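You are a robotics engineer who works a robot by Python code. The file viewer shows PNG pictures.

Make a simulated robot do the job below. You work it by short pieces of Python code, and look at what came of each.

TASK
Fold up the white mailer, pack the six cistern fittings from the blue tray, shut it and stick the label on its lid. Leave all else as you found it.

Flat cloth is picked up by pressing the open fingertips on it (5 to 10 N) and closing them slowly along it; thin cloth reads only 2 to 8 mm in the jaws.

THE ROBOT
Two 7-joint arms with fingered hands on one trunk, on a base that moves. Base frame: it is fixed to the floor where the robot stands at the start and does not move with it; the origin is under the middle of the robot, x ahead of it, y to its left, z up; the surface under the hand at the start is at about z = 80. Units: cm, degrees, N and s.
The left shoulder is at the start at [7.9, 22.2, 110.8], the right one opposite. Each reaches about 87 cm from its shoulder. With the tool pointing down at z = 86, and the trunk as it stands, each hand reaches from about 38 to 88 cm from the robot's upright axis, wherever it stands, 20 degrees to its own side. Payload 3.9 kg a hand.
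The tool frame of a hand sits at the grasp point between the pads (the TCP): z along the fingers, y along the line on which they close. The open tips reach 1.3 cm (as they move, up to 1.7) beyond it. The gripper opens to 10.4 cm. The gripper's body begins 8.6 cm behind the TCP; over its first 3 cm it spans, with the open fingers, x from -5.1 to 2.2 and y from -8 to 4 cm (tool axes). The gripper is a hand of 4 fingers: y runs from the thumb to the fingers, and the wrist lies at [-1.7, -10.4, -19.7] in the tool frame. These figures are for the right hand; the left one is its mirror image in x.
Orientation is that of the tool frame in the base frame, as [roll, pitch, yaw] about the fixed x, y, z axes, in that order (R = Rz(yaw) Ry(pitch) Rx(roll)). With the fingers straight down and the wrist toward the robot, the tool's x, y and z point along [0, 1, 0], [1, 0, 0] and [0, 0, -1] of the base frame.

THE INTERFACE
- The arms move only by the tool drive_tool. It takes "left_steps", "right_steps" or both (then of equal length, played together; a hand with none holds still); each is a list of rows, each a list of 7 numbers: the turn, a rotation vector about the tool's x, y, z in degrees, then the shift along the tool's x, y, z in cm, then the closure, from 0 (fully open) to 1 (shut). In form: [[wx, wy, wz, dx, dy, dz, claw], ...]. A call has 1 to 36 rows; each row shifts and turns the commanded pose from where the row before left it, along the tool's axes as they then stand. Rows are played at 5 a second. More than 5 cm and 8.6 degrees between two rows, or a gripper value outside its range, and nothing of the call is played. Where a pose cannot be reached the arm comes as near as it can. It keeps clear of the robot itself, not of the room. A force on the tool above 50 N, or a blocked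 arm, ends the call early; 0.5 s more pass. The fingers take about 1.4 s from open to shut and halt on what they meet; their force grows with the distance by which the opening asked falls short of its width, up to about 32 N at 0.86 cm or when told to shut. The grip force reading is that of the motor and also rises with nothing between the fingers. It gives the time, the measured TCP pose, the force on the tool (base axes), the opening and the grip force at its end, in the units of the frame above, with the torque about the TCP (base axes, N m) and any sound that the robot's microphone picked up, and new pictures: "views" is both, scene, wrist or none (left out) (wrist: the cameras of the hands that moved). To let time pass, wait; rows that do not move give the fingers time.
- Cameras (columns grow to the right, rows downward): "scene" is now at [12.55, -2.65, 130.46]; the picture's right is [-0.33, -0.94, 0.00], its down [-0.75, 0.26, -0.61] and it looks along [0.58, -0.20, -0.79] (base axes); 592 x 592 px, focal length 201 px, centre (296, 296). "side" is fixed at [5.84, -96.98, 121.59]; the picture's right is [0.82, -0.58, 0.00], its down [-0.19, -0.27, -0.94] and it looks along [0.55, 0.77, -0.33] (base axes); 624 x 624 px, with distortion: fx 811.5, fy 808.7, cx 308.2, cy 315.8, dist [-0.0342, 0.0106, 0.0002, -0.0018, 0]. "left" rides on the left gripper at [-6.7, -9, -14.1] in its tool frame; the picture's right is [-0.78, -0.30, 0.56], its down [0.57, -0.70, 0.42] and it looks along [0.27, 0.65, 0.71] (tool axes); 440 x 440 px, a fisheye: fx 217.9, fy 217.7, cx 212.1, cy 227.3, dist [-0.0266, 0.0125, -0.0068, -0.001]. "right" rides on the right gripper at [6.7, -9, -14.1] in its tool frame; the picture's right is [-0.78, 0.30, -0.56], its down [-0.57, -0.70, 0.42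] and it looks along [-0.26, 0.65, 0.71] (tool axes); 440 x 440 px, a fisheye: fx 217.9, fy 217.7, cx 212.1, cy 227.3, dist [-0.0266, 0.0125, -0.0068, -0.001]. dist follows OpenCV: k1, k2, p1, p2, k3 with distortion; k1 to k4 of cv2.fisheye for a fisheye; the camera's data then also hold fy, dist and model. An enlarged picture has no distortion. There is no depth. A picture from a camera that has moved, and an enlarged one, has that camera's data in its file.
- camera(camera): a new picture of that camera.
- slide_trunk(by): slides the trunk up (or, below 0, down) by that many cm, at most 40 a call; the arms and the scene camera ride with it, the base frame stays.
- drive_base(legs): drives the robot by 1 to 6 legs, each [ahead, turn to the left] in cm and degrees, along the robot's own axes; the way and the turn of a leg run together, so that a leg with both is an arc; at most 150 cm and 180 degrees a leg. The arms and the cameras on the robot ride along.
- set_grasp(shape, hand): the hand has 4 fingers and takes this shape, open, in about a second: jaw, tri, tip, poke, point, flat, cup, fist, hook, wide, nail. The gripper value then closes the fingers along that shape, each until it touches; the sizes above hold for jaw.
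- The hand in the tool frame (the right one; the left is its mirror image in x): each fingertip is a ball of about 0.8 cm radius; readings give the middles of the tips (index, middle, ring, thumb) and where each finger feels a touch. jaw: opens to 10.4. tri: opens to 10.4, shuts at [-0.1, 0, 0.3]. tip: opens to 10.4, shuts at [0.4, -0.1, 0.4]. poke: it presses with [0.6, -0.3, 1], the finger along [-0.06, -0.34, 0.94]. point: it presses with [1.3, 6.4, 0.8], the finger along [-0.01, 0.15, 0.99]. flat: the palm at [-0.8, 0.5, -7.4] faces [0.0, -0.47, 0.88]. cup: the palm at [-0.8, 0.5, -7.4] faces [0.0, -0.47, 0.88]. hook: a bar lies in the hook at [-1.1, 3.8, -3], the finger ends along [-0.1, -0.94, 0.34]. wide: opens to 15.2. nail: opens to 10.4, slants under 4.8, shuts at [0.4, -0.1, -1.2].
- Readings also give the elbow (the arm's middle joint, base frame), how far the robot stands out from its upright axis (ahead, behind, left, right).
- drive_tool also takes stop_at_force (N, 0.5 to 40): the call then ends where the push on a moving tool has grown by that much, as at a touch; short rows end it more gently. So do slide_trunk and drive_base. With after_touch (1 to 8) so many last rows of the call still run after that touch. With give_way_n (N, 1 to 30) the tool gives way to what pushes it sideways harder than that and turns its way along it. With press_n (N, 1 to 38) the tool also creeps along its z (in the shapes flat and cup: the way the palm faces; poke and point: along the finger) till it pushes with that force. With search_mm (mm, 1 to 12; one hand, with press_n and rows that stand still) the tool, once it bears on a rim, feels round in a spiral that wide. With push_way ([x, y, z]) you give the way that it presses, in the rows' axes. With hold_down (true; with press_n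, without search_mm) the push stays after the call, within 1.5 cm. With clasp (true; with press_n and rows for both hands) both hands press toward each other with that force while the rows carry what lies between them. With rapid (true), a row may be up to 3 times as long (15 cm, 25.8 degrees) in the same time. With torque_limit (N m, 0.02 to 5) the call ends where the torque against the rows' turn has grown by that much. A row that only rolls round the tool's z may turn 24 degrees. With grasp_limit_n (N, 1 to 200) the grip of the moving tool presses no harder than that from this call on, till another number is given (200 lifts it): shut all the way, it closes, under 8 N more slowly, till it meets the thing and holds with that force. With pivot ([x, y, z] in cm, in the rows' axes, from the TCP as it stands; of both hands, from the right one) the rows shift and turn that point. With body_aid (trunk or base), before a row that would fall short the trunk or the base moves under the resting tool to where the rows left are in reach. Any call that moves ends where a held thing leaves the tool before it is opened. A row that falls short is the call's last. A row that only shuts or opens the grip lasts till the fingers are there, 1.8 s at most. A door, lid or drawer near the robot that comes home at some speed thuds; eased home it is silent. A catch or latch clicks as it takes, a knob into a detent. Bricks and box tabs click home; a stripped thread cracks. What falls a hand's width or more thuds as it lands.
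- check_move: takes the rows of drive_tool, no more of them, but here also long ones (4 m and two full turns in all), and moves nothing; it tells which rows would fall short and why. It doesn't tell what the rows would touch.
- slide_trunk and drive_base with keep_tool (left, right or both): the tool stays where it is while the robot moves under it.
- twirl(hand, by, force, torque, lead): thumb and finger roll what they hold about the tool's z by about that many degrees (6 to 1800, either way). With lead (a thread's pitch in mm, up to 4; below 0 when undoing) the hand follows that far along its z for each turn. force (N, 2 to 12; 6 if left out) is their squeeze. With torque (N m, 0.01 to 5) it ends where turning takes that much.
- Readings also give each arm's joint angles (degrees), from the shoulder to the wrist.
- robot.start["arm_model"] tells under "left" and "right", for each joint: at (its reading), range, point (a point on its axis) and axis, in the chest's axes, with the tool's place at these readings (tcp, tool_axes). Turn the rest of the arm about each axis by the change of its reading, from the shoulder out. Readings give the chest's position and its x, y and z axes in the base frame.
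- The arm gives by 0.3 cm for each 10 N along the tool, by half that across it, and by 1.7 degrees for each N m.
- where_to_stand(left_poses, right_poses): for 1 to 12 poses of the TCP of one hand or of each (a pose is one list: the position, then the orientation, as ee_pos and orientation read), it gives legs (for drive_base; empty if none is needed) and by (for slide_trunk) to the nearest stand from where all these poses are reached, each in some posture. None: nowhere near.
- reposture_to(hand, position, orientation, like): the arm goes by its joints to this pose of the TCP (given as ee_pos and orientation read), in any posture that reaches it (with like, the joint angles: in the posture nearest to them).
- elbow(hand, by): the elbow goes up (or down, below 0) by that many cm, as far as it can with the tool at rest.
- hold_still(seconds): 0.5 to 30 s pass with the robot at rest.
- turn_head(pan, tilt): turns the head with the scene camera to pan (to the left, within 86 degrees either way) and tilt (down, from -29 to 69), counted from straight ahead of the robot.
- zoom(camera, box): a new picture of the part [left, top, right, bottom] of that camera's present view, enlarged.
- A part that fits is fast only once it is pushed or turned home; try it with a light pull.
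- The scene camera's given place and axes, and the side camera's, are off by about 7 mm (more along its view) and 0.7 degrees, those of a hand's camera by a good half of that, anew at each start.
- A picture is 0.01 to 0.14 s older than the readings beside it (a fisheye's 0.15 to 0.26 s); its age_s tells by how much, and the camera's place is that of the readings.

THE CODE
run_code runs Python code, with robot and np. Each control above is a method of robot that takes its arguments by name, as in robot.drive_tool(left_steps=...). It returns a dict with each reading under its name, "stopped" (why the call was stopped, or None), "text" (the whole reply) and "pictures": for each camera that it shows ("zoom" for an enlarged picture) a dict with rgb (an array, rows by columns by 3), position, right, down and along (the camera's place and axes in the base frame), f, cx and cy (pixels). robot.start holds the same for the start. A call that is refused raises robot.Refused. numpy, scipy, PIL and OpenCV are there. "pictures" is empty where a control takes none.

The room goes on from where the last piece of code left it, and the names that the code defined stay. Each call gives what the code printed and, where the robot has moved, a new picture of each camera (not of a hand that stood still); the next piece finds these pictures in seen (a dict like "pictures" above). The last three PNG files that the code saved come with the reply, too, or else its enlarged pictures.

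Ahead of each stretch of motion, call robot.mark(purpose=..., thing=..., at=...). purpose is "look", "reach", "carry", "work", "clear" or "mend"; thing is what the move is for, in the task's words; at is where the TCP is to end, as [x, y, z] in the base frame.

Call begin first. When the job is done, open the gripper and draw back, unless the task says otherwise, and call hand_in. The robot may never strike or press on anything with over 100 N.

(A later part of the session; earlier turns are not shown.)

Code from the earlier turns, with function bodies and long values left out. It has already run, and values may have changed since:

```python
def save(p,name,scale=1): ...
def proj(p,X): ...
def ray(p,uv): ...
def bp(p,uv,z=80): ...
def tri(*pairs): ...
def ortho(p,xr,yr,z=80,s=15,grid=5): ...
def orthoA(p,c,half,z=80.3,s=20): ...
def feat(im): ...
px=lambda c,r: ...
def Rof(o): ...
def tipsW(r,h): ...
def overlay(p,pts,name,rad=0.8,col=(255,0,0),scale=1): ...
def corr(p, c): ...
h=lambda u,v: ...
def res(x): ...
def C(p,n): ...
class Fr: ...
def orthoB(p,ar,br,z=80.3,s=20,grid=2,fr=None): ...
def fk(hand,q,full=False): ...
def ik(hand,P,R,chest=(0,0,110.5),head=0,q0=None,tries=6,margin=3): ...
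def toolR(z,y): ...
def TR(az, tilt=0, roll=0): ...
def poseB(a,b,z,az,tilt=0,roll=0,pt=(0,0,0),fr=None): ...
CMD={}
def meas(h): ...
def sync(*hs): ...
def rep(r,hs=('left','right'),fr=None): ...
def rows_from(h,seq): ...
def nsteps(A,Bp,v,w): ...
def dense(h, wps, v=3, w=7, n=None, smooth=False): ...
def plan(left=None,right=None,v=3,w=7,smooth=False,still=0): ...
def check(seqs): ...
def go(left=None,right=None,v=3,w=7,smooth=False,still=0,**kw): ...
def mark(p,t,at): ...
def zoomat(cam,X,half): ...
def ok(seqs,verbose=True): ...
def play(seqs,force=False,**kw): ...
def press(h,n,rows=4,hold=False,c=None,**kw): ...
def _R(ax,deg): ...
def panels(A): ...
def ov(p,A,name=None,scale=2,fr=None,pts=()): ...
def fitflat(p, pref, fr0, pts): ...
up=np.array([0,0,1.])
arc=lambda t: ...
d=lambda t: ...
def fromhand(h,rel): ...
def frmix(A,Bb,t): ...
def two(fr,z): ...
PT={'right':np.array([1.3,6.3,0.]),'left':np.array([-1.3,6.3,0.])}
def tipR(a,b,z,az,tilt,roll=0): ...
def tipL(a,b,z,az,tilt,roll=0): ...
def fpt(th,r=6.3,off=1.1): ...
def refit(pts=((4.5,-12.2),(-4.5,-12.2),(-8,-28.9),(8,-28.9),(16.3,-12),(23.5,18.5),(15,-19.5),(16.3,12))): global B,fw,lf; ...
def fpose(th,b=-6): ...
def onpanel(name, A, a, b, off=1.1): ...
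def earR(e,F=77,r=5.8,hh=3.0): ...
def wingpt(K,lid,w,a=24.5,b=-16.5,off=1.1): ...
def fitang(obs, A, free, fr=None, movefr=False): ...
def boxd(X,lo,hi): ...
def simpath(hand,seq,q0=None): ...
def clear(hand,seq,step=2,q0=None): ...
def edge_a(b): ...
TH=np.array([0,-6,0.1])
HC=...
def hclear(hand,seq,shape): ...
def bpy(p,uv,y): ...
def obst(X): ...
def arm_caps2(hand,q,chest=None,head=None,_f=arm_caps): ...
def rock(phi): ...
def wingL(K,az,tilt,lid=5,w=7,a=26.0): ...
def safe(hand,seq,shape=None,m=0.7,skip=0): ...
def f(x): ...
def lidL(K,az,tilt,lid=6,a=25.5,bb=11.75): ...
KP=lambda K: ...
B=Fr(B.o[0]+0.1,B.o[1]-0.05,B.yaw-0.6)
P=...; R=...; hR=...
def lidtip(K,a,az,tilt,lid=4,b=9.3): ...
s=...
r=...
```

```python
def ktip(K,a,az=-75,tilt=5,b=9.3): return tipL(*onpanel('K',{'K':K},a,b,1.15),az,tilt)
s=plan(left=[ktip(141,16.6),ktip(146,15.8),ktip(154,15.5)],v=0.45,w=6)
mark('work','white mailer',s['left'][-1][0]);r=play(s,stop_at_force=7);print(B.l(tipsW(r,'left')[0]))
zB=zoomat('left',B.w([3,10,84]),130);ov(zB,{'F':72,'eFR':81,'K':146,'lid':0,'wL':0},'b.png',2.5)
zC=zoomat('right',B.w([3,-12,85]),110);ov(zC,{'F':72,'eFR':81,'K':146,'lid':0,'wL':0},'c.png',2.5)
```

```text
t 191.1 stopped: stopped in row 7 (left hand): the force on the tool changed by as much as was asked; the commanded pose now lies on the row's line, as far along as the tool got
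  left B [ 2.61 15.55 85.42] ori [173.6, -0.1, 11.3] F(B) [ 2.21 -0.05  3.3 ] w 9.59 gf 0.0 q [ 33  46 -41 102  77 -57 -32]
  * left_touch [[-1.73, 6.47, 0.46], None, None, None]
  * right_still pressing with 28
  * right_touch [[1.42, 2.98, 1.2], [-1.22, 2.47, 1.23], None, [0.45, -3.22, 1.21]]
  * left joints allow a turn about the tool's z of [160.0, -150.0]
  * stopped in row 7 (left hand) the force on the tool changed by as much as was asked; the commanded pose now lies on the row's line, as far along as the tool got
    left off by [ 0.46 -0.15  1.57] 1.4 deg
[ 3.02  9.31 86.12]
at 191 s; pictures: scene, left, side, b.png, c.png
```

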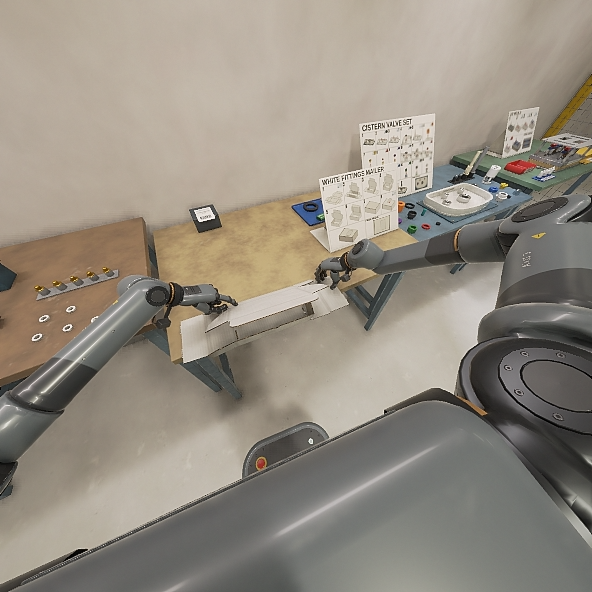

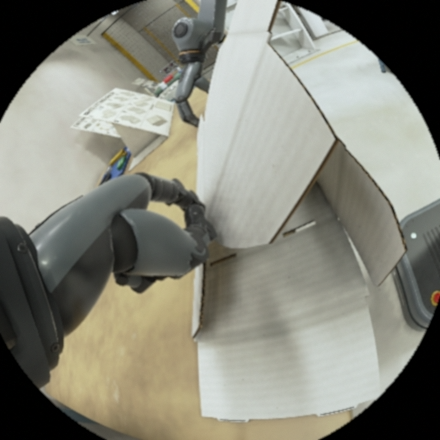

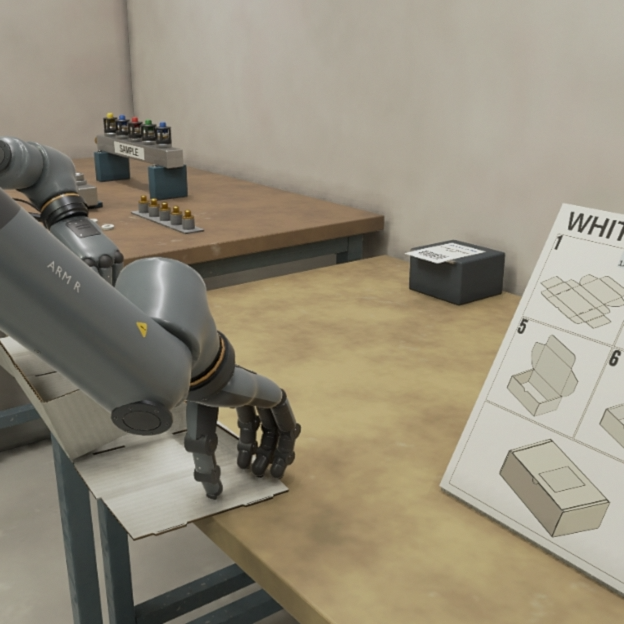

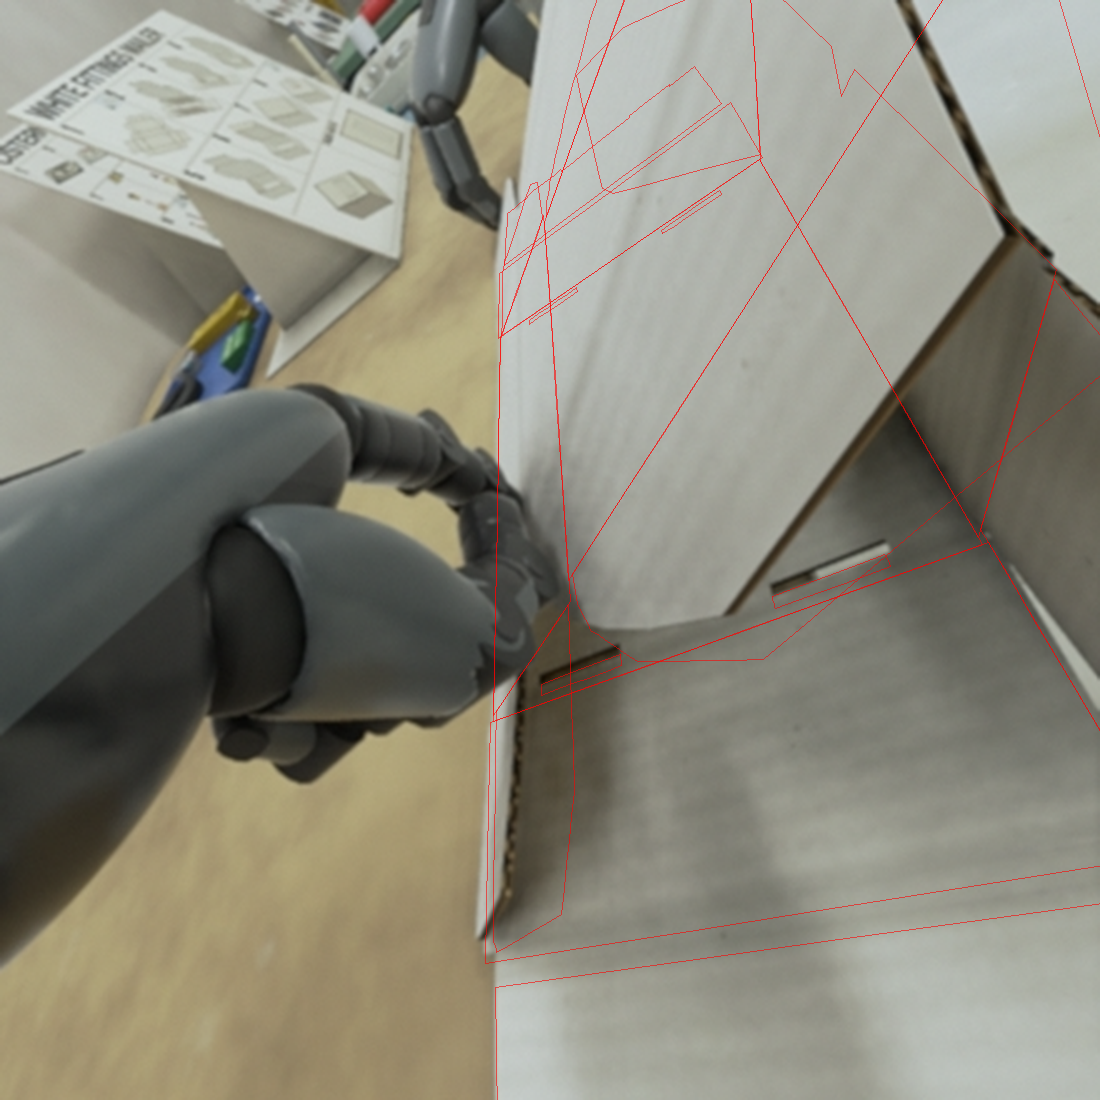

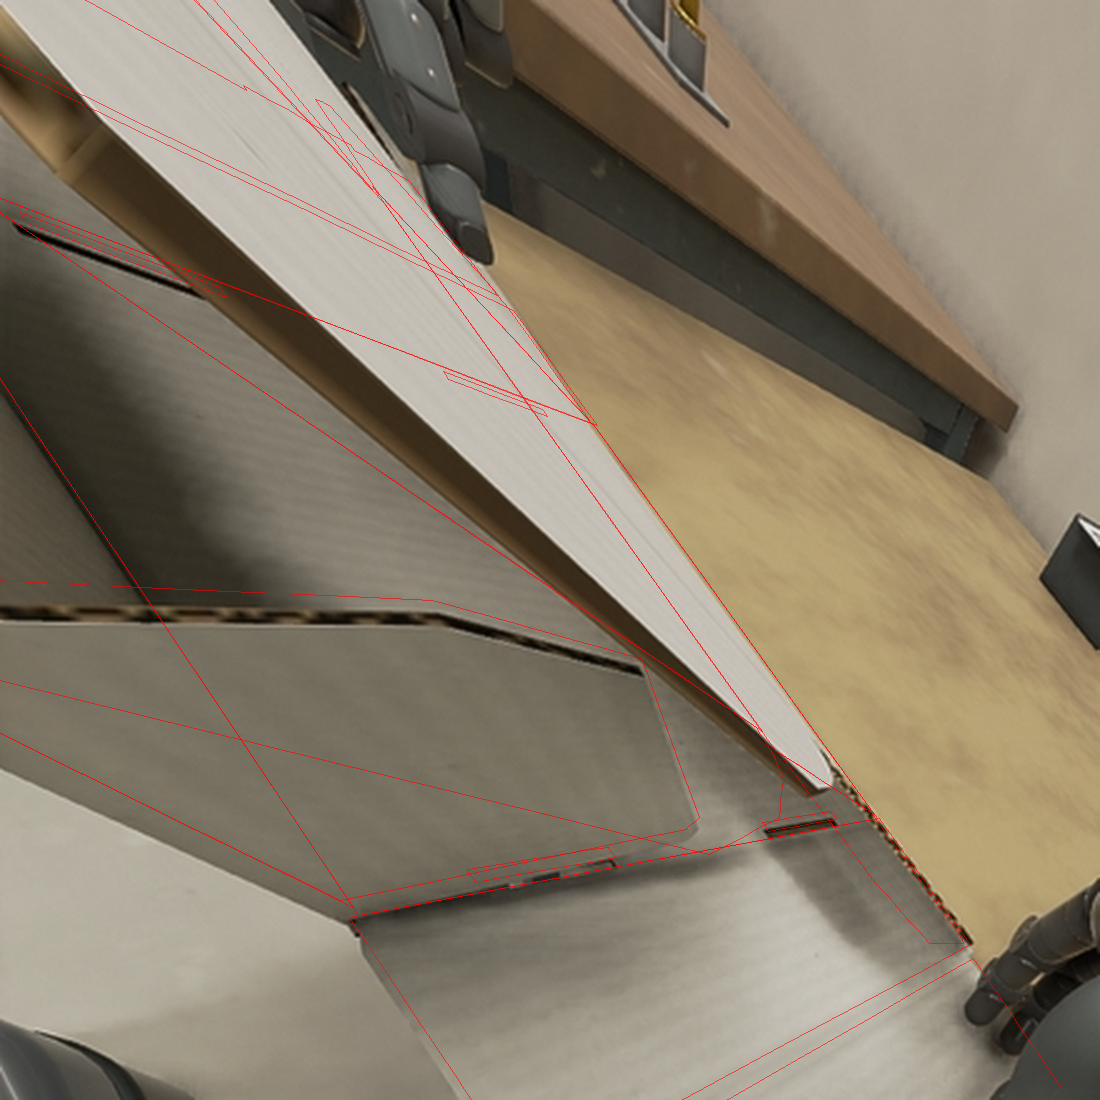

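```python
sync('left')
wps=[lidtip(131,19.5,-76,12),lidtip(120,23,-79,26,6)]+[KP(K) for K in (105,90,76,64)]+[tipL(17.5,15,93.5,-64,38),tipL(16.3,20.3,91,-66,28),tipL(14,19.3,86.5,-68,22)]
s=plan(left=wps,v=2.6,w=7.5,smooth=True)
if safe('left',s['left'],'point') and ok(s):
    mark('work','white mailer',s['left'][-1][0]);r=play(s);sync('left')
    zB=zoomat('scene',B.w([5,0,88]),85);ov(zB,{'F':72,'eFR':81,'K':72,'lid':0,'wL':0},'a.png',2)
    zA=zoomat('side',B.w([10,-3,92]),220);ov(zA,{'F':72,'eFR':81,'K':72,'lid':0,'wL':0},'b.png',2)
```

```text
left clearance {'brown': (1.9, 'flange', 16)} max ik err 0.0 end q [ 34.  39. -23.  71.  98. -59. -65.]
left hand clearance {'brown': (2.8, 6, 16)}
check: every row is in reach
left 
t 195.0 stopped: None
  left B [13.1  25.26 84.04] ori [159.2, -0.2, 18.6] F(B) [ 0.17 -1.09 -0.1 ] w 0.0 gf 0.1 q [ 35  41 -27  72 100 -57 -63]
  * right_still pressing with 28
  * right_touch [[1.43, 3.1, 1.24], [-1.15, 2.76, 1.18], None, [0.38, -3.44, 1.16]]
  * left joints allow a turn about the tool's z of [40.0, -210.0]
    left off by [ 0.08  0.06 -0.1 ] 1.3 deg
at 195 s; pictures: scene, right, left, side, a.png, b.png
```

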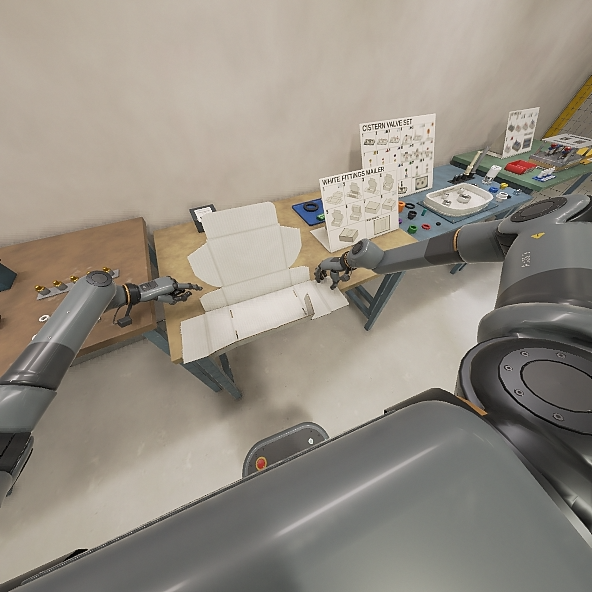

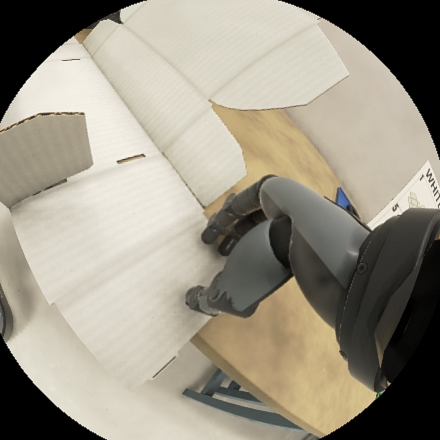

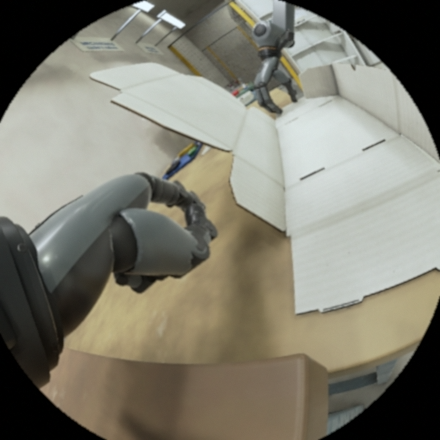

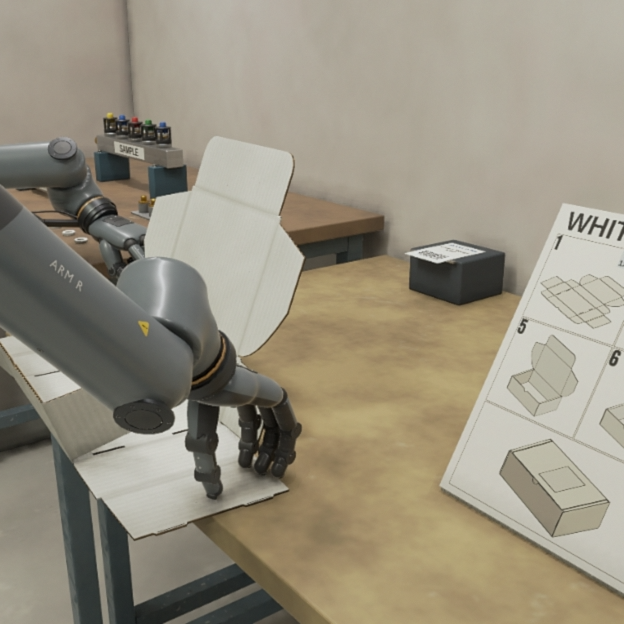

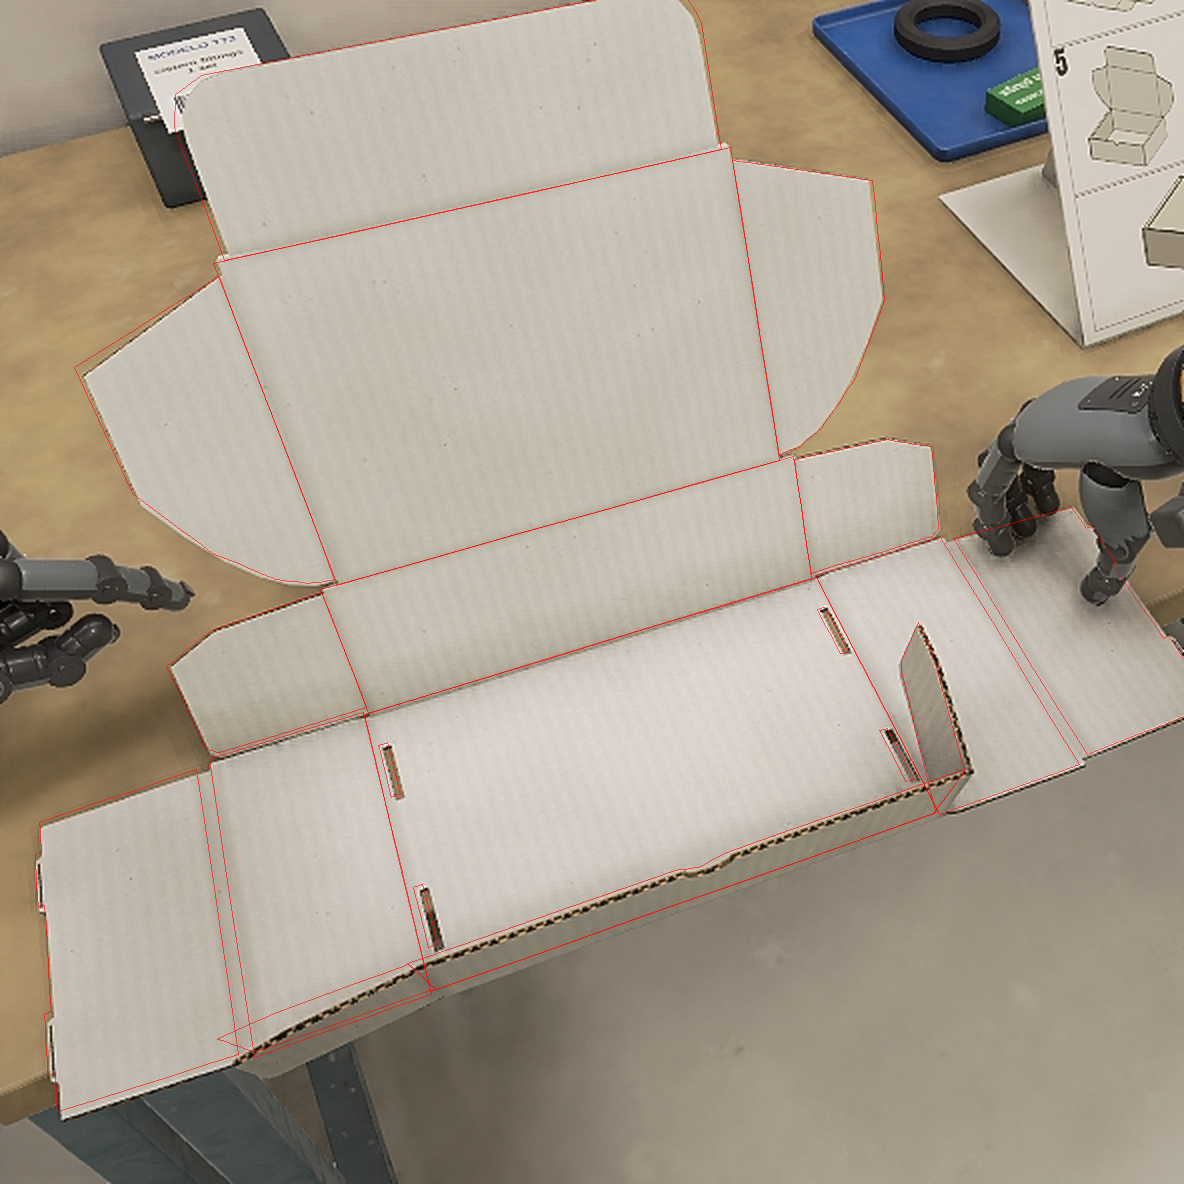

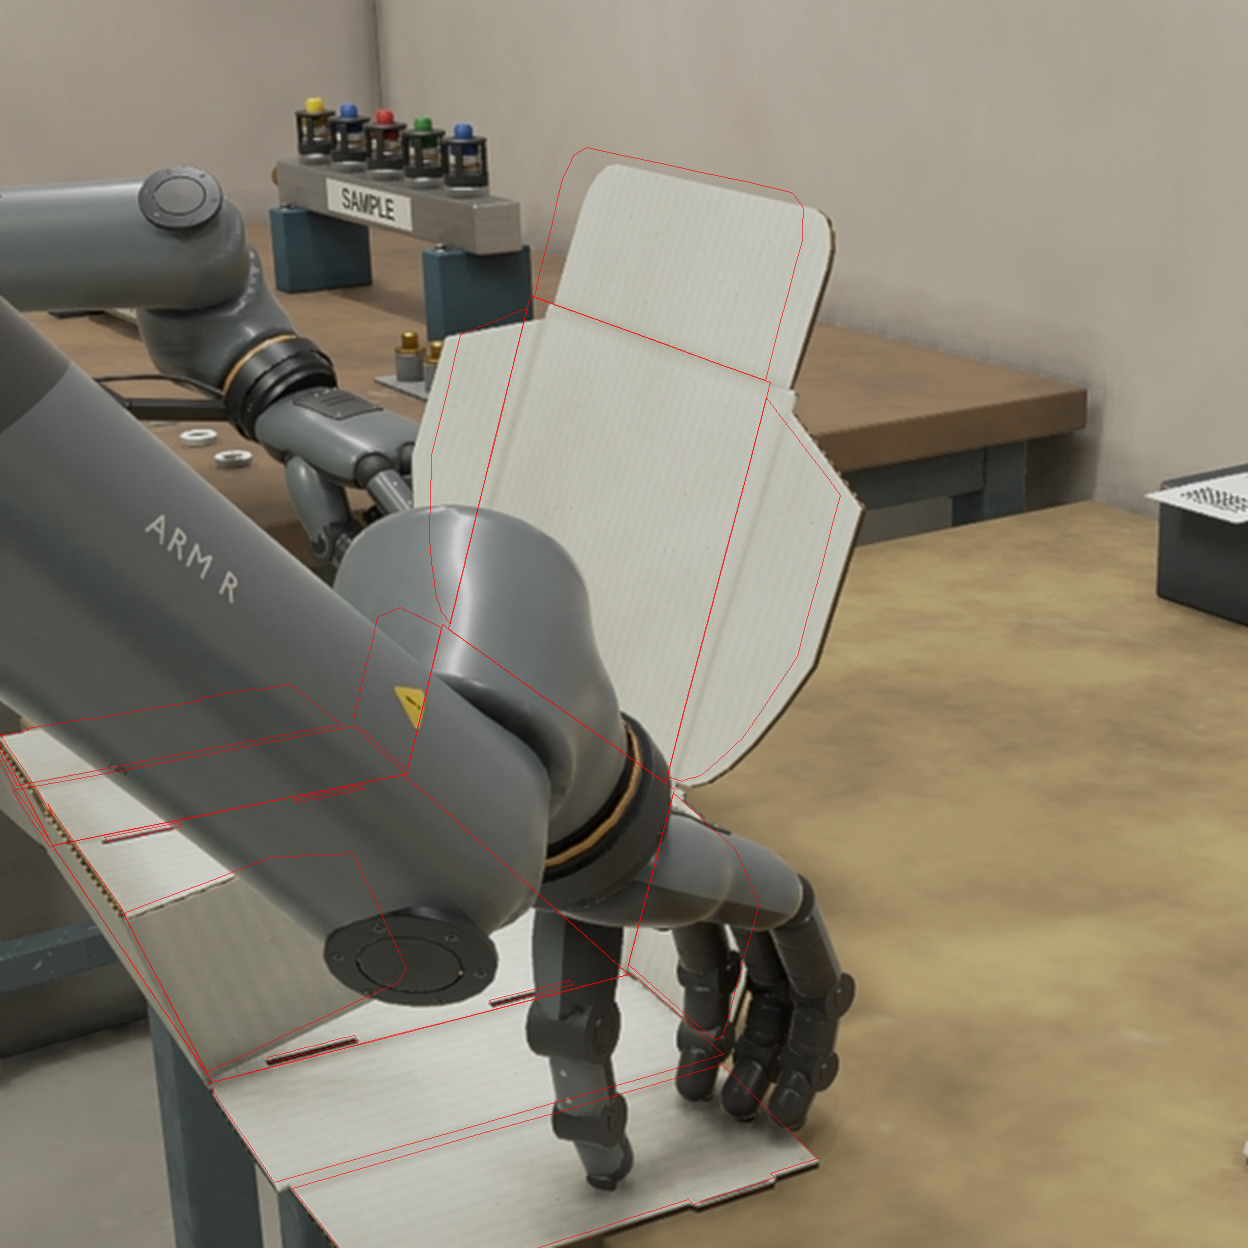

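```python
import inspect
print(B.__dict__)
p=robot.camera(camera='scene'); print(p['text'][:3000])
```

```text
{'o': array([ 37.65, -10.4 ,   0.  ]), 'yaw': np.float64(-3.8135271145447964), 'R': array([[ 1.  ,  0.07,  0.  ],
       [-0.07,  1.  , -0.  ],
       [-0.  ,  0.  ,  1.  ]])}
taken
at 195 s; pictures: none, as the robot has not moved
```

```python
print(HC); print(PT,TH)
A={'F':72,'K':70,'eFR':81,'eFL':-8,'lid':-2,'wL':8}
z1=zoomat('side',B.w([3,0,86]),190); ov(z1,A,'a.png',1.5)
z2=zoomat('scene',B.w([5,3,84]),130); ov(z2,A,'b.png',1.5)
p=C(robot.camera(camera='left')['pictures']['left'],'left'); ov(p,A,'c.png',2)
```

```text
{'point': [((1.3, 6.3, 0), (1.1, 2.7, -9), 1.1), ((-3.3, 3, -8.5), (-3.3, 2.6, -3.9), 1.2), ((-3.3, 2.6, -3.9), (-3.2, -0.3, -4.0), 1.1), ((-3.2, -0.3, -4), (-3.1, -1, -6), 1.0), ((2, 3.2, -2.8), (1.2, -3.5, -5.5), 1.4), ((-3, 2, -9), (-2.5, -4, -12), 2.2), ((0.6, 2, -9), (0, -4, -11), 2.2)], 'jaw': [((1.2, 5.9, 0.3), (1.1, 2.7, -9), 1.2), ((-3.5, 6, 0), (-3.3, 3, -8.5), 1.2), ((0, -6, 0.1), (0, -3.5, -9), 1.4), ((-3, 2, -9), (-2.5, -4, -12), 2.2), ((0.6, 2, -9), (0, -4, -11), 2.2)]}
{'right': array([1.3, 6.3, 0. ]), 'left': array([-1.3,  6.3,  0. ])} [ 0.  -6.   0.1]
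at 195 s; pictures: a.png, b.png, c.png
```

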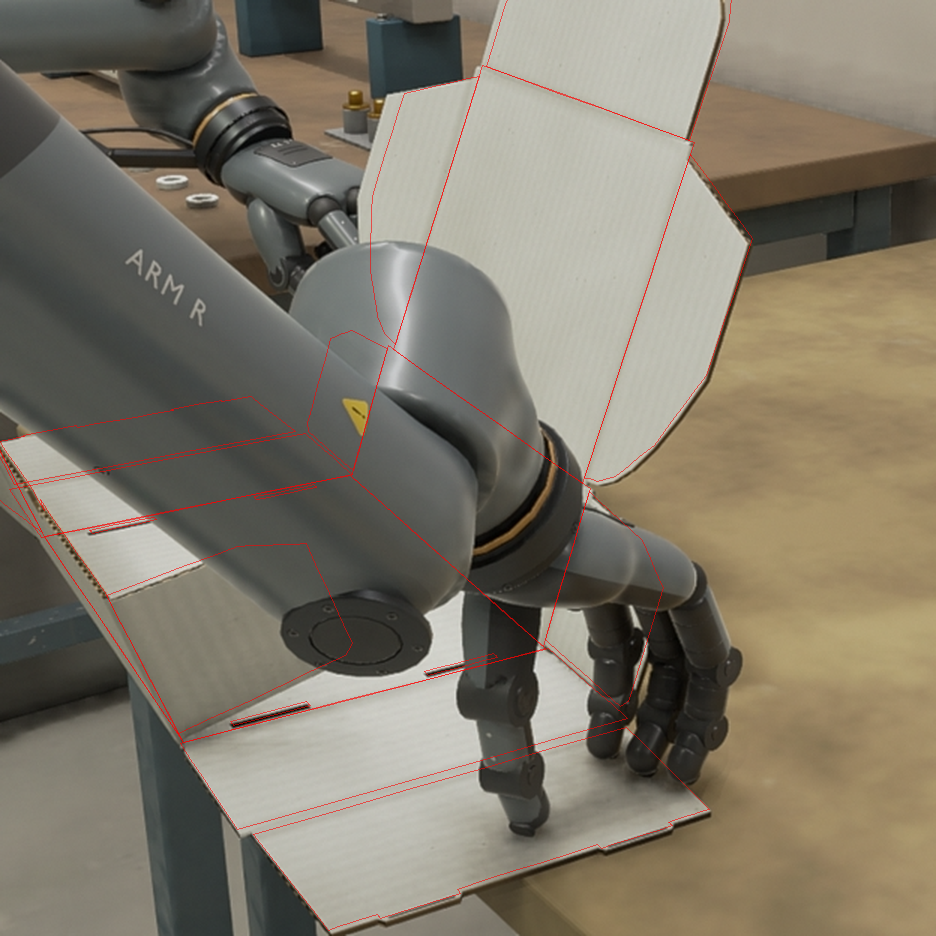

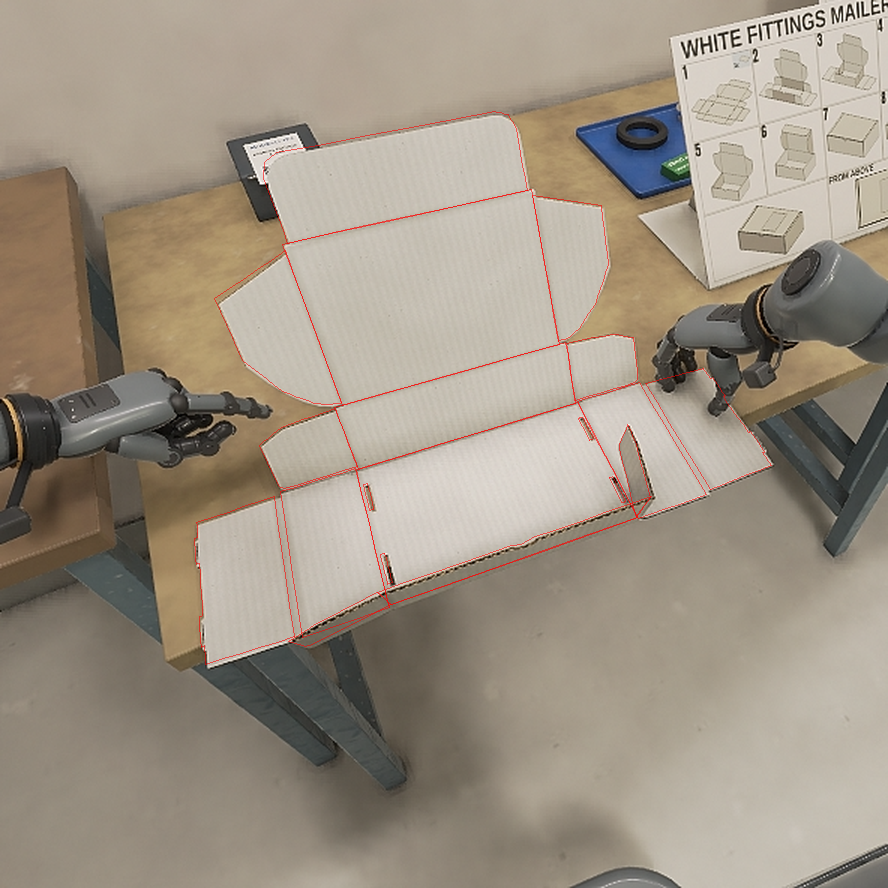

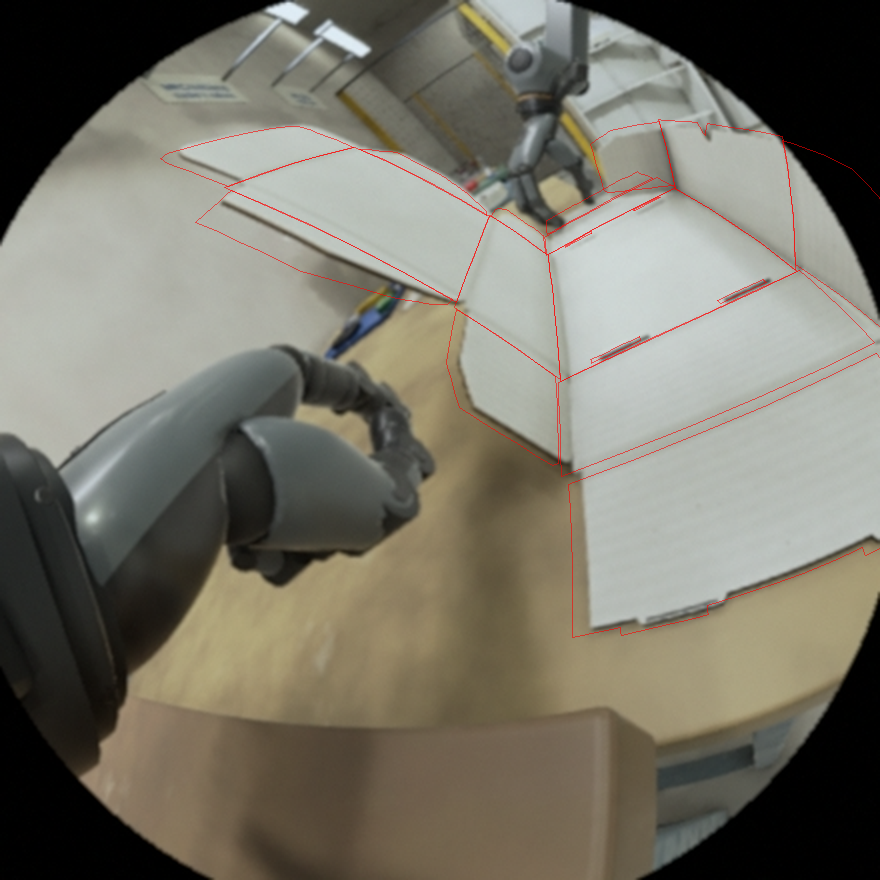

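```python
def polyd(X,V):
    # distance of points to a flat polygon
    V=np.array(V,float);n=np.zeros(3)
    for i in range(len(V)): n+=np.cross(V[i]-V[0],V[(i+1)%len(V)]-V[0])
    n/=np.linalg.norm(n);u=V[1]-V[0];u/=np.linalg.norm(u);v=np.cross(n,u)
    from matplotlib.path import Path as _P
    return None
def polyd(X,V):
    V=np.array(V,float);X=np.atleast_2d(X);n=np.zeros(3)
    for i in range(len(V)): n+=np.cross(V[i]-V[0],V[(i+1)%len(V)]-V[0])
    n/=np.linalg.norm(n);u=V[1]-V[0];u/=np.linalg.norm(u);v=np.cross(n,u)
    Q=np.stack([(V-V[0])@u,(V-V[0])@v],1);x=np.stack([(X-V[0])@u,(X-V[0])@v],1);h=(X-V[0])@n
    ins=np.zeros(len(X),bool);d=np.full(len(X),1e9)
    for i in range(len(Q)):
        a,b=Q[i],Q[(i+1)%len(Q)];t=np.clip((x-a)@(b-a)/((b-a)@(b-a)),0,1);d=np.minimum(d,np.linalg.norm(x-a-t[:,None]*(b-a),axis=1))
        c=((a[1]>x[:,1])!=(b[1]>x[:,1]))&(x[:,0]<(b[0]-a[0])*(x[:,1]-a[1])/(b[1]-a[1]+1e-12)+a[0]);ins^=c
    return np.where(ins,np.abs(h),np.hypot(h,d))
def pclear(hand,pose,A,shape,fr=None,caps=None,lim=1.5):
    fr=fr or B;P,R=pose[:2];sx=np.array([1 if hand=='right' else -1,1,1]);out={}
    Pn={k:v for k,v in panels(A)[0].items() if not k.startswith('slot')}
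    for j,(a,b,rad) in enumerate(caps or HC[shape]):
        X=fr.l(P+(np.linspace(a,b,12)*sx)@R.T)
        for k,V in Pn.items():
            d=polyd(X,V);m=d.min()-rad-0.15
            if m<lim and (k not in out or m<out[k][0]): out[k]=(round(float(m),1),j,int(d.argmin()))
    return out
def earKL(e,K=70,r=5.8,h=4.5):
    p=onpanel('eKL',{'K':K,'eKL':e},8.4+h,12.55+r);return tipL(*p,np.interp(e,[0,158],[-68,-35]),np.interp(e,[0,60,158],[22,22,12]))
es=[-8,0,20,40,60,80,100,120,140,158]
for e in es:
    ps=earKL(e);print(e,B.l(ps[0]+ps[1]@PT['left']).round(1),pclear('left',ps,{**A,'eKL':max(e,0)},'point'))
sq=plan(left=[earKL(e) for e in es],v=1.6,w=5,smooth=True);print(len(sq['left']));print(safe('left',sq['left'],'point'),ok(sq))
```

```text
-8 [11.7 18.1 83.8] {'eKL': (-0.7, 0, 4)}
0 [11.  18.4 84.1] {'eKL': (-1.1, 0, 3)}
20 [ 9.  18.4 84.8] {'eKL': (-0.9, 0, 3)}
40 [ 7.2 17.7 85.5] {'eKL': (-0.2, 0, 3)}
60 [ 5.7 16.4 86. ] {'eKL': (-0.2, 0, 0)}
80 [ 4.8 14.6 86.4] {'eKL': (-0.1, 0, 0)}
100 [ 4.4 12.6 86.5] {'eKL': (-0.1, 0, 0)}
120 [ 4.7 10.6 86.4] {'eKL': (-0.1, 0, 0)}
140 [ 5.6  8.8 86. ] {'eKL': (-0.2, 0, 0)}
158 [ 6.9  7.6 85.6] {'eKL': (-0.1, 0, 0)}
15
left clearance {'table': (7.7, 'flange', 2), 'brown': (-0.3, 'flange', 2)} max ik err 0.0 end q [ 11.  22. -34. 110.  16. -57.  11.]
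left hand clearance {'table': (2.8, 0, 1), 'brown': (1.1, 6, 2)}
check: every row is in reach
left 
False True
at 195 s; pictures: scene, side
```

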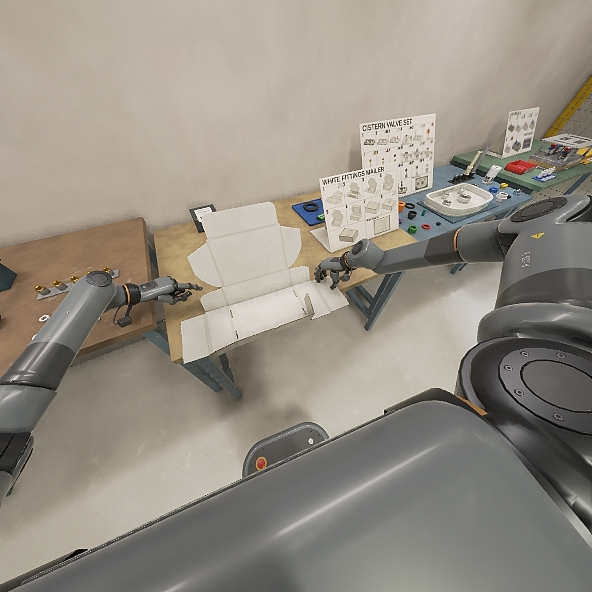

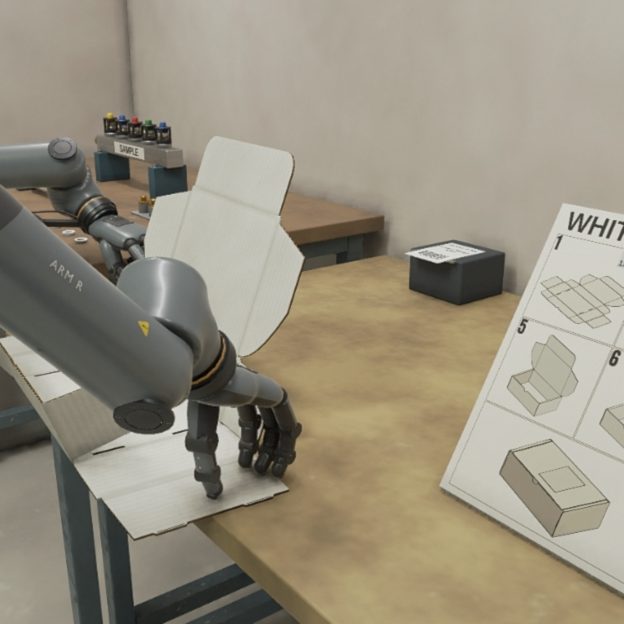

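```python
def earKL(e,K=70,r=5.6):
    h=np.interp(e,[0,60],[5.8,5.0])
    p=onpanel('eKL',{'K':K,'eKL':e},8.4+h,12.55+r);return tipL(*p,np.interp(e,[0,158],[-70,-35]),np.interp(e,[0,60,158],[17,17,12]))
es=[-10,0,20,40,60,80,100,120,140,158]
for e in es:
    ps=earKL(e);print(e,B.l(ps[0]+ps[1]@PT['left']).round(1),pclear('left',ps,{**A,'eKL':max(e,0)},'point'))
sq=plan(left=[earKL(e) for e in es],v=1.4,w=5,smooth=True);print(len(sq['left']));print(safe('left',sq['left'],'point'),ok(sq))
print(B.l(CMD['left'][0]+CMD['left'][1]@PT['left']),B.l(meas('left')[0]+meas('left')[1]@PT['left']))
```

```text
-10 [12.3 17.9 85. ] {'eKL': (-0.5, 4, 0)}
0 [11.4 18.2 85.3] {'eKL': (-0.8, 0, 2)}
20 [ 9.5 18.2 85.8] {'eKL': (-0.6, 0, 2)}
40 [ 7.6 17.5 86.1] {'eKL': (-0.2, 0, 2)}
60 [ 6.1 16.3 86.4] {'eKL': (-0.2, 0, 0)}
80 [ 5.1 14.6 86.8] {'eKL': (-0.1, 0, 0)}
100 [ 4.7 12.7 86.9] {'eKL': (-0.1, 0, 0)}
120 [ 5.  10.7 86.8] {'eKL': (-0.1, 0, 0)}
140 [ 5.9  9.  86.5] {'eKL': (-0.2, 0, 0)}
158 [ 7.2  7.8 86. ] {'eKL': (-0.2, 0, 0)}
16
left clearance {'brown': (1.9, 'flange', 0)} max ik err 0.0 end q [ 13.  26. -36. 110.  18. -56.  15.]
left hand clearance {'table': (4.0, 0, 1), 'brown': (3.1, 6, 0)}
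check: every row is in reach
left 
True True
[14.14 19.32 86.27] [14.14 19.32 86.27]
at 195 s; pictures: scene, side
```

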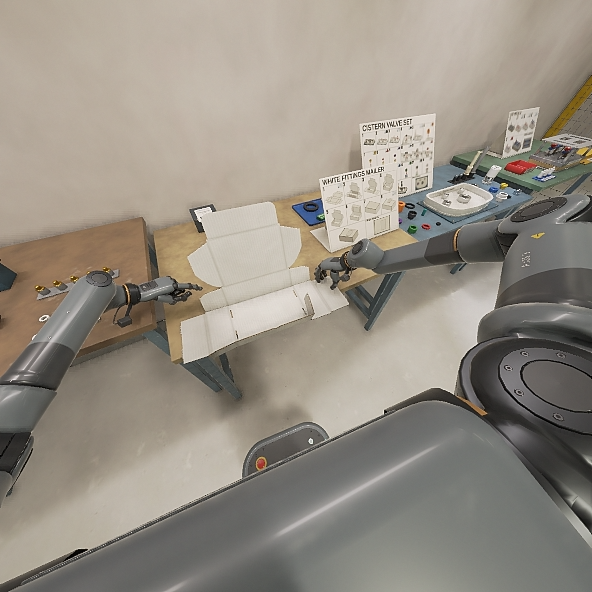

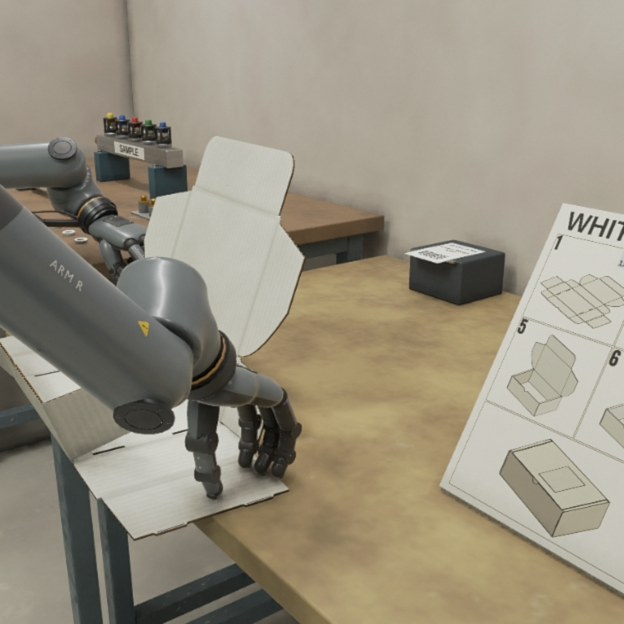

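```python
mark('work','back-left ear of the mailer',sq['left'][-1][0])
r=play(sq)
print(r['text'][-900:])
A['eKL']=158
z2=zoomat('scene',B.w([3,8,84]),90); ov(z2,A,'b.png',1.5)
```

```text
t 198.9 stopped: None
  left B [ 2.95 12.55 84.63] ori [168.2, 0.1, 50.8] F(B) [-0.43  0.47  1.4 ] w 0.0 gf 0.1 q [ 15  30 -39 111  19 -54  20]
  * left_touch [[-0.97, 7.25, 0.41], None, None, None]
  * right_still pressing with 28
  * right_touch [[1.31, 3.0, 1.22], [-1.02, 2.44, 1.18], None, [0.39, -3.2, 1.15]]
  * left joints allow a turn about the tool's z of [210.0, -80.0]
    left off by [ 0.07  0.18 -0.07] 0.4 deg
, 19.5]
left_elbow: [5.76, 35.12, 96.38]
right_ee_pos: [39.73, -36.07, 81.4]
right_orientation: [-179.9, 0.1, 111.1]
right_force: [0.2, 2.5, 25.9]
right_still pressing with: 28
right_torque: [0.09, 0.16, 0.03]
right_grip_width: 4.21
right_finger_force: 1.1
right_shape: jaw
right_fingertips: [[0.87, 2.97, 0.31], [-1.13, 2.69, 0.29], [-3.21, 2.95, 0.07], [-0.02, -2.77, 0.21]]
right_touch: [[1.31, 3.0, 1.22], [-1.02, 2.44, 1.18], -, [0.39, -3.2, 1.15]]
right_joint angles: [70.1, 77.4, -113.6, 85.2, -24.4, 9.6, 118.3]
right_elbow: [4.3, -46.51, 122.29]
left joints allow a turn about the tool's z of: [210.0, -80.0]
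trunk travel left (down, up): [-65.9, 28.1]
robot x, y, heading: [-14.82, 2.53, -6.3]
stands out: [65.6, 24.3, 42.6, 53.5]
chest position: [-15.13, 2.74, 120.74]
chest axes: [[0.9941, -0.1082, 0.0032], [0.1082, 0.9941, -0.0023], [-0.0029, 0.0026, 1.0]]
head pan, tilt: [-19.3, 52.3]
at 199 s; pictures: scene, left, side, b.png
```

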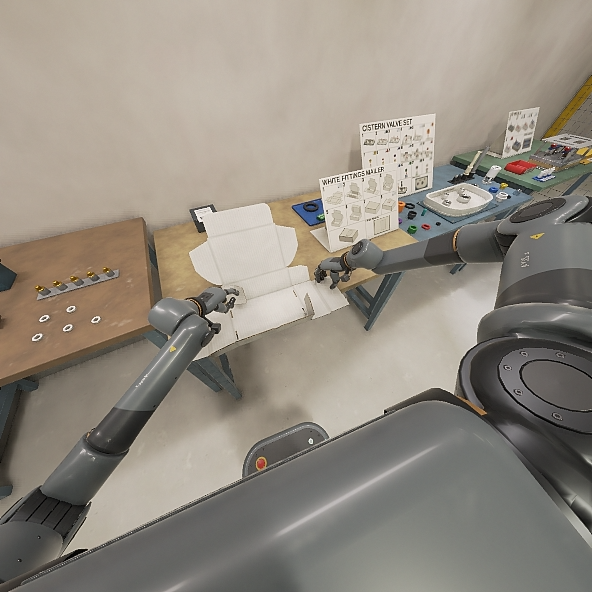

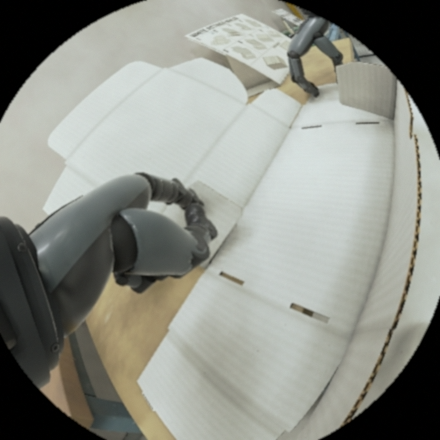

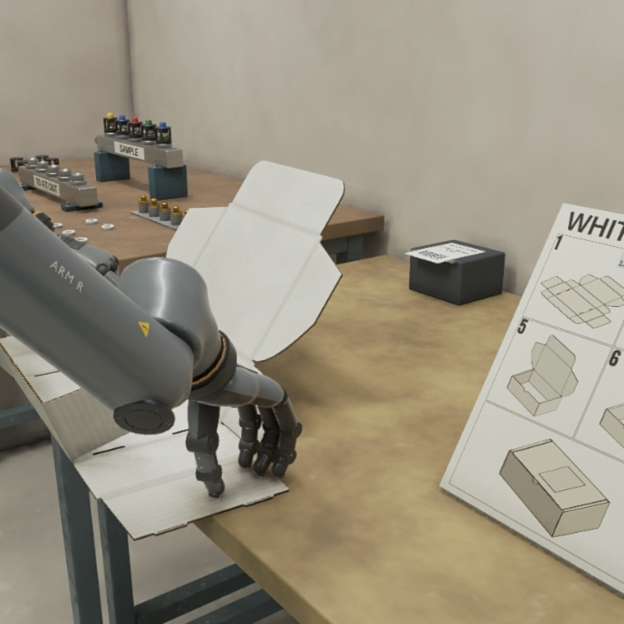

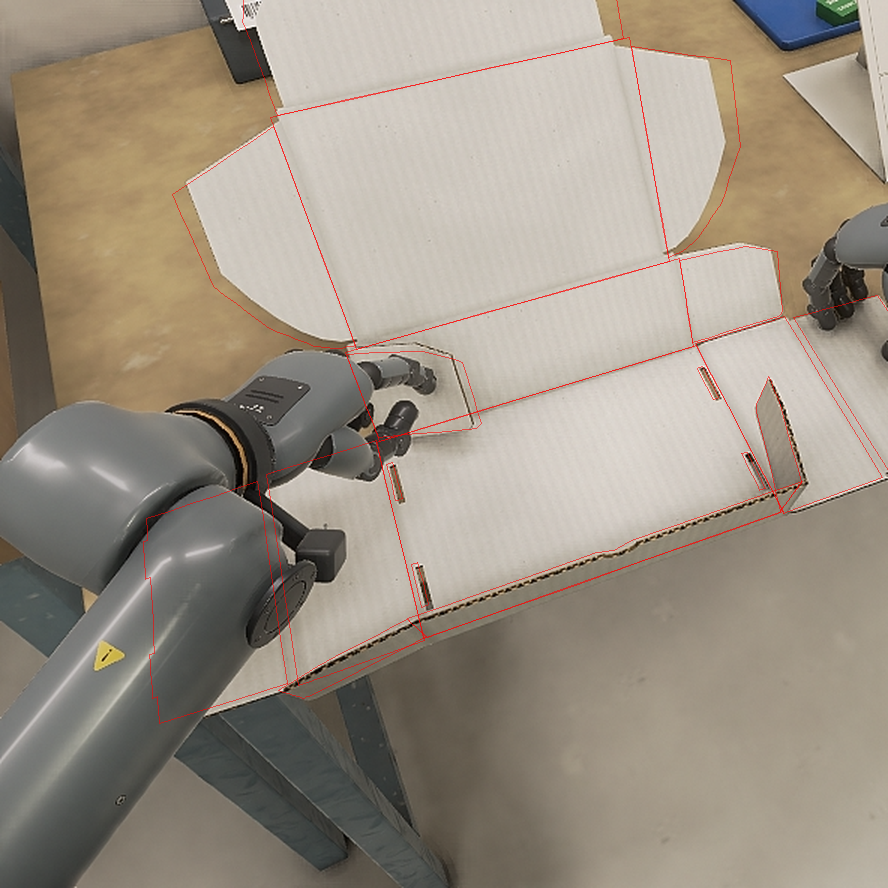

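```python
def earFL(e,F=75,r=5.8,hh=3.3):
    p=onpanel('eFL',{'F':F,'eFL':e},-8.4-hh,12.55+r);return tipL(*p,np.interp(e,[0,150],[-22,-85]),np.interp(e,[0,60],[32,24]))
A['eKL']=82
wp=[tipL(5.2,10.2,86.9,-35,13),tipL(3.8,13.5,88,-33,15),tipL(0.5,16.5,90.5,-30,18),tipL(-12,18.3,91,-24,26),tipL(-14,18.3,87,-22,30),earFL(-22,72)]
s1=plan(left=wp,v=2.5,w=5,smooth=True)
for i,ps in enumerate(s1['left']): print(i,B.l(ps[0]+ps[1]@PT['left']).round(1),pclear('left',ps,A,'point'))
print(safe('left',s1['left'],'point'),ok(s1))
for e in [-10,0,20,40,60,80,100,120,140,152]:
    ps=earFL(e);print(e,B.l(ps[0]+ps[1]@PT['left']).round(1),pclear('left',ps,{**A,'F':75,'eFL':e},'point'))
```

```text
0 [ 5.6  9.6 86.7] {'eKL': (0.9, 4, 2)}
1 [ 4.5 11.8 87.4] {'eKL': (-0.1, 0, 2)}
2 [ 3.5 13.9 88.3] {'eKL': (-0.9, 0, 0)}
3 [ 1.9 15.6 89.8] {'eKL': (1.3, 0, 0)}
4 [ 0.  16.6 90.5] {}
5 [-2.3 17.2 90.7] {}
6 [-5.1 17.7 90.8] {}
7 [-7.9 18.  90.9] {}
8 [-10.3  18.2  91. ] {}
9 [-12.1  18.3  91. ] {}
10 [-13.4  18.3  89.3] {}
11 [-14.   18.3  86.8] {'eFL': (1.4, 0, 0)}
12 [-13.6  18.   84.6] {}
13 [-12.5  17.5  82.4] {'eFL': (1.2, 0, 0)}
left clearance {} max ik err 0.0 end q [-47.  18. -29. 123. -25.  -6.  21.]
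left hand clearance {}
check: every row is in reach
left 
True True
-10 [-11.3  18.1  82.9] {'eFL': (-0.1, 0, 0)}
0 [-10.3  18.4  83.2] {'eFL': (-0.1, 0, 0)}
20 [-8.3 18.4 83.7] {'eFL': (-0.1, 0, 0)}
40 [-6.5 17.7 84.2] {'eFL': (-0.1, 0, 0)}
60 [-4.9 16.4 84.6] {'eFL': (-0.1, 0, 0)}
80 [-3.9 14.6 84.9] {'eFL': (-0.1, 0, 0)}
100 [-3.6 12.6 85. ] {'eFL': (-0.1, 0, 0)}
120 [-3.9 10.6 84.9] {'eFL': (-0.1, 0, 0)}
140 [-4.8  8.8 84.6] {'eFL': (-0.1, 0, 0)}
152 [-5.7  7.9 84.4] {'eFL': (-0.1, 0, 0), 'F': (1.5, 4, 0)}
at 199 s; pictures: scene, side
```

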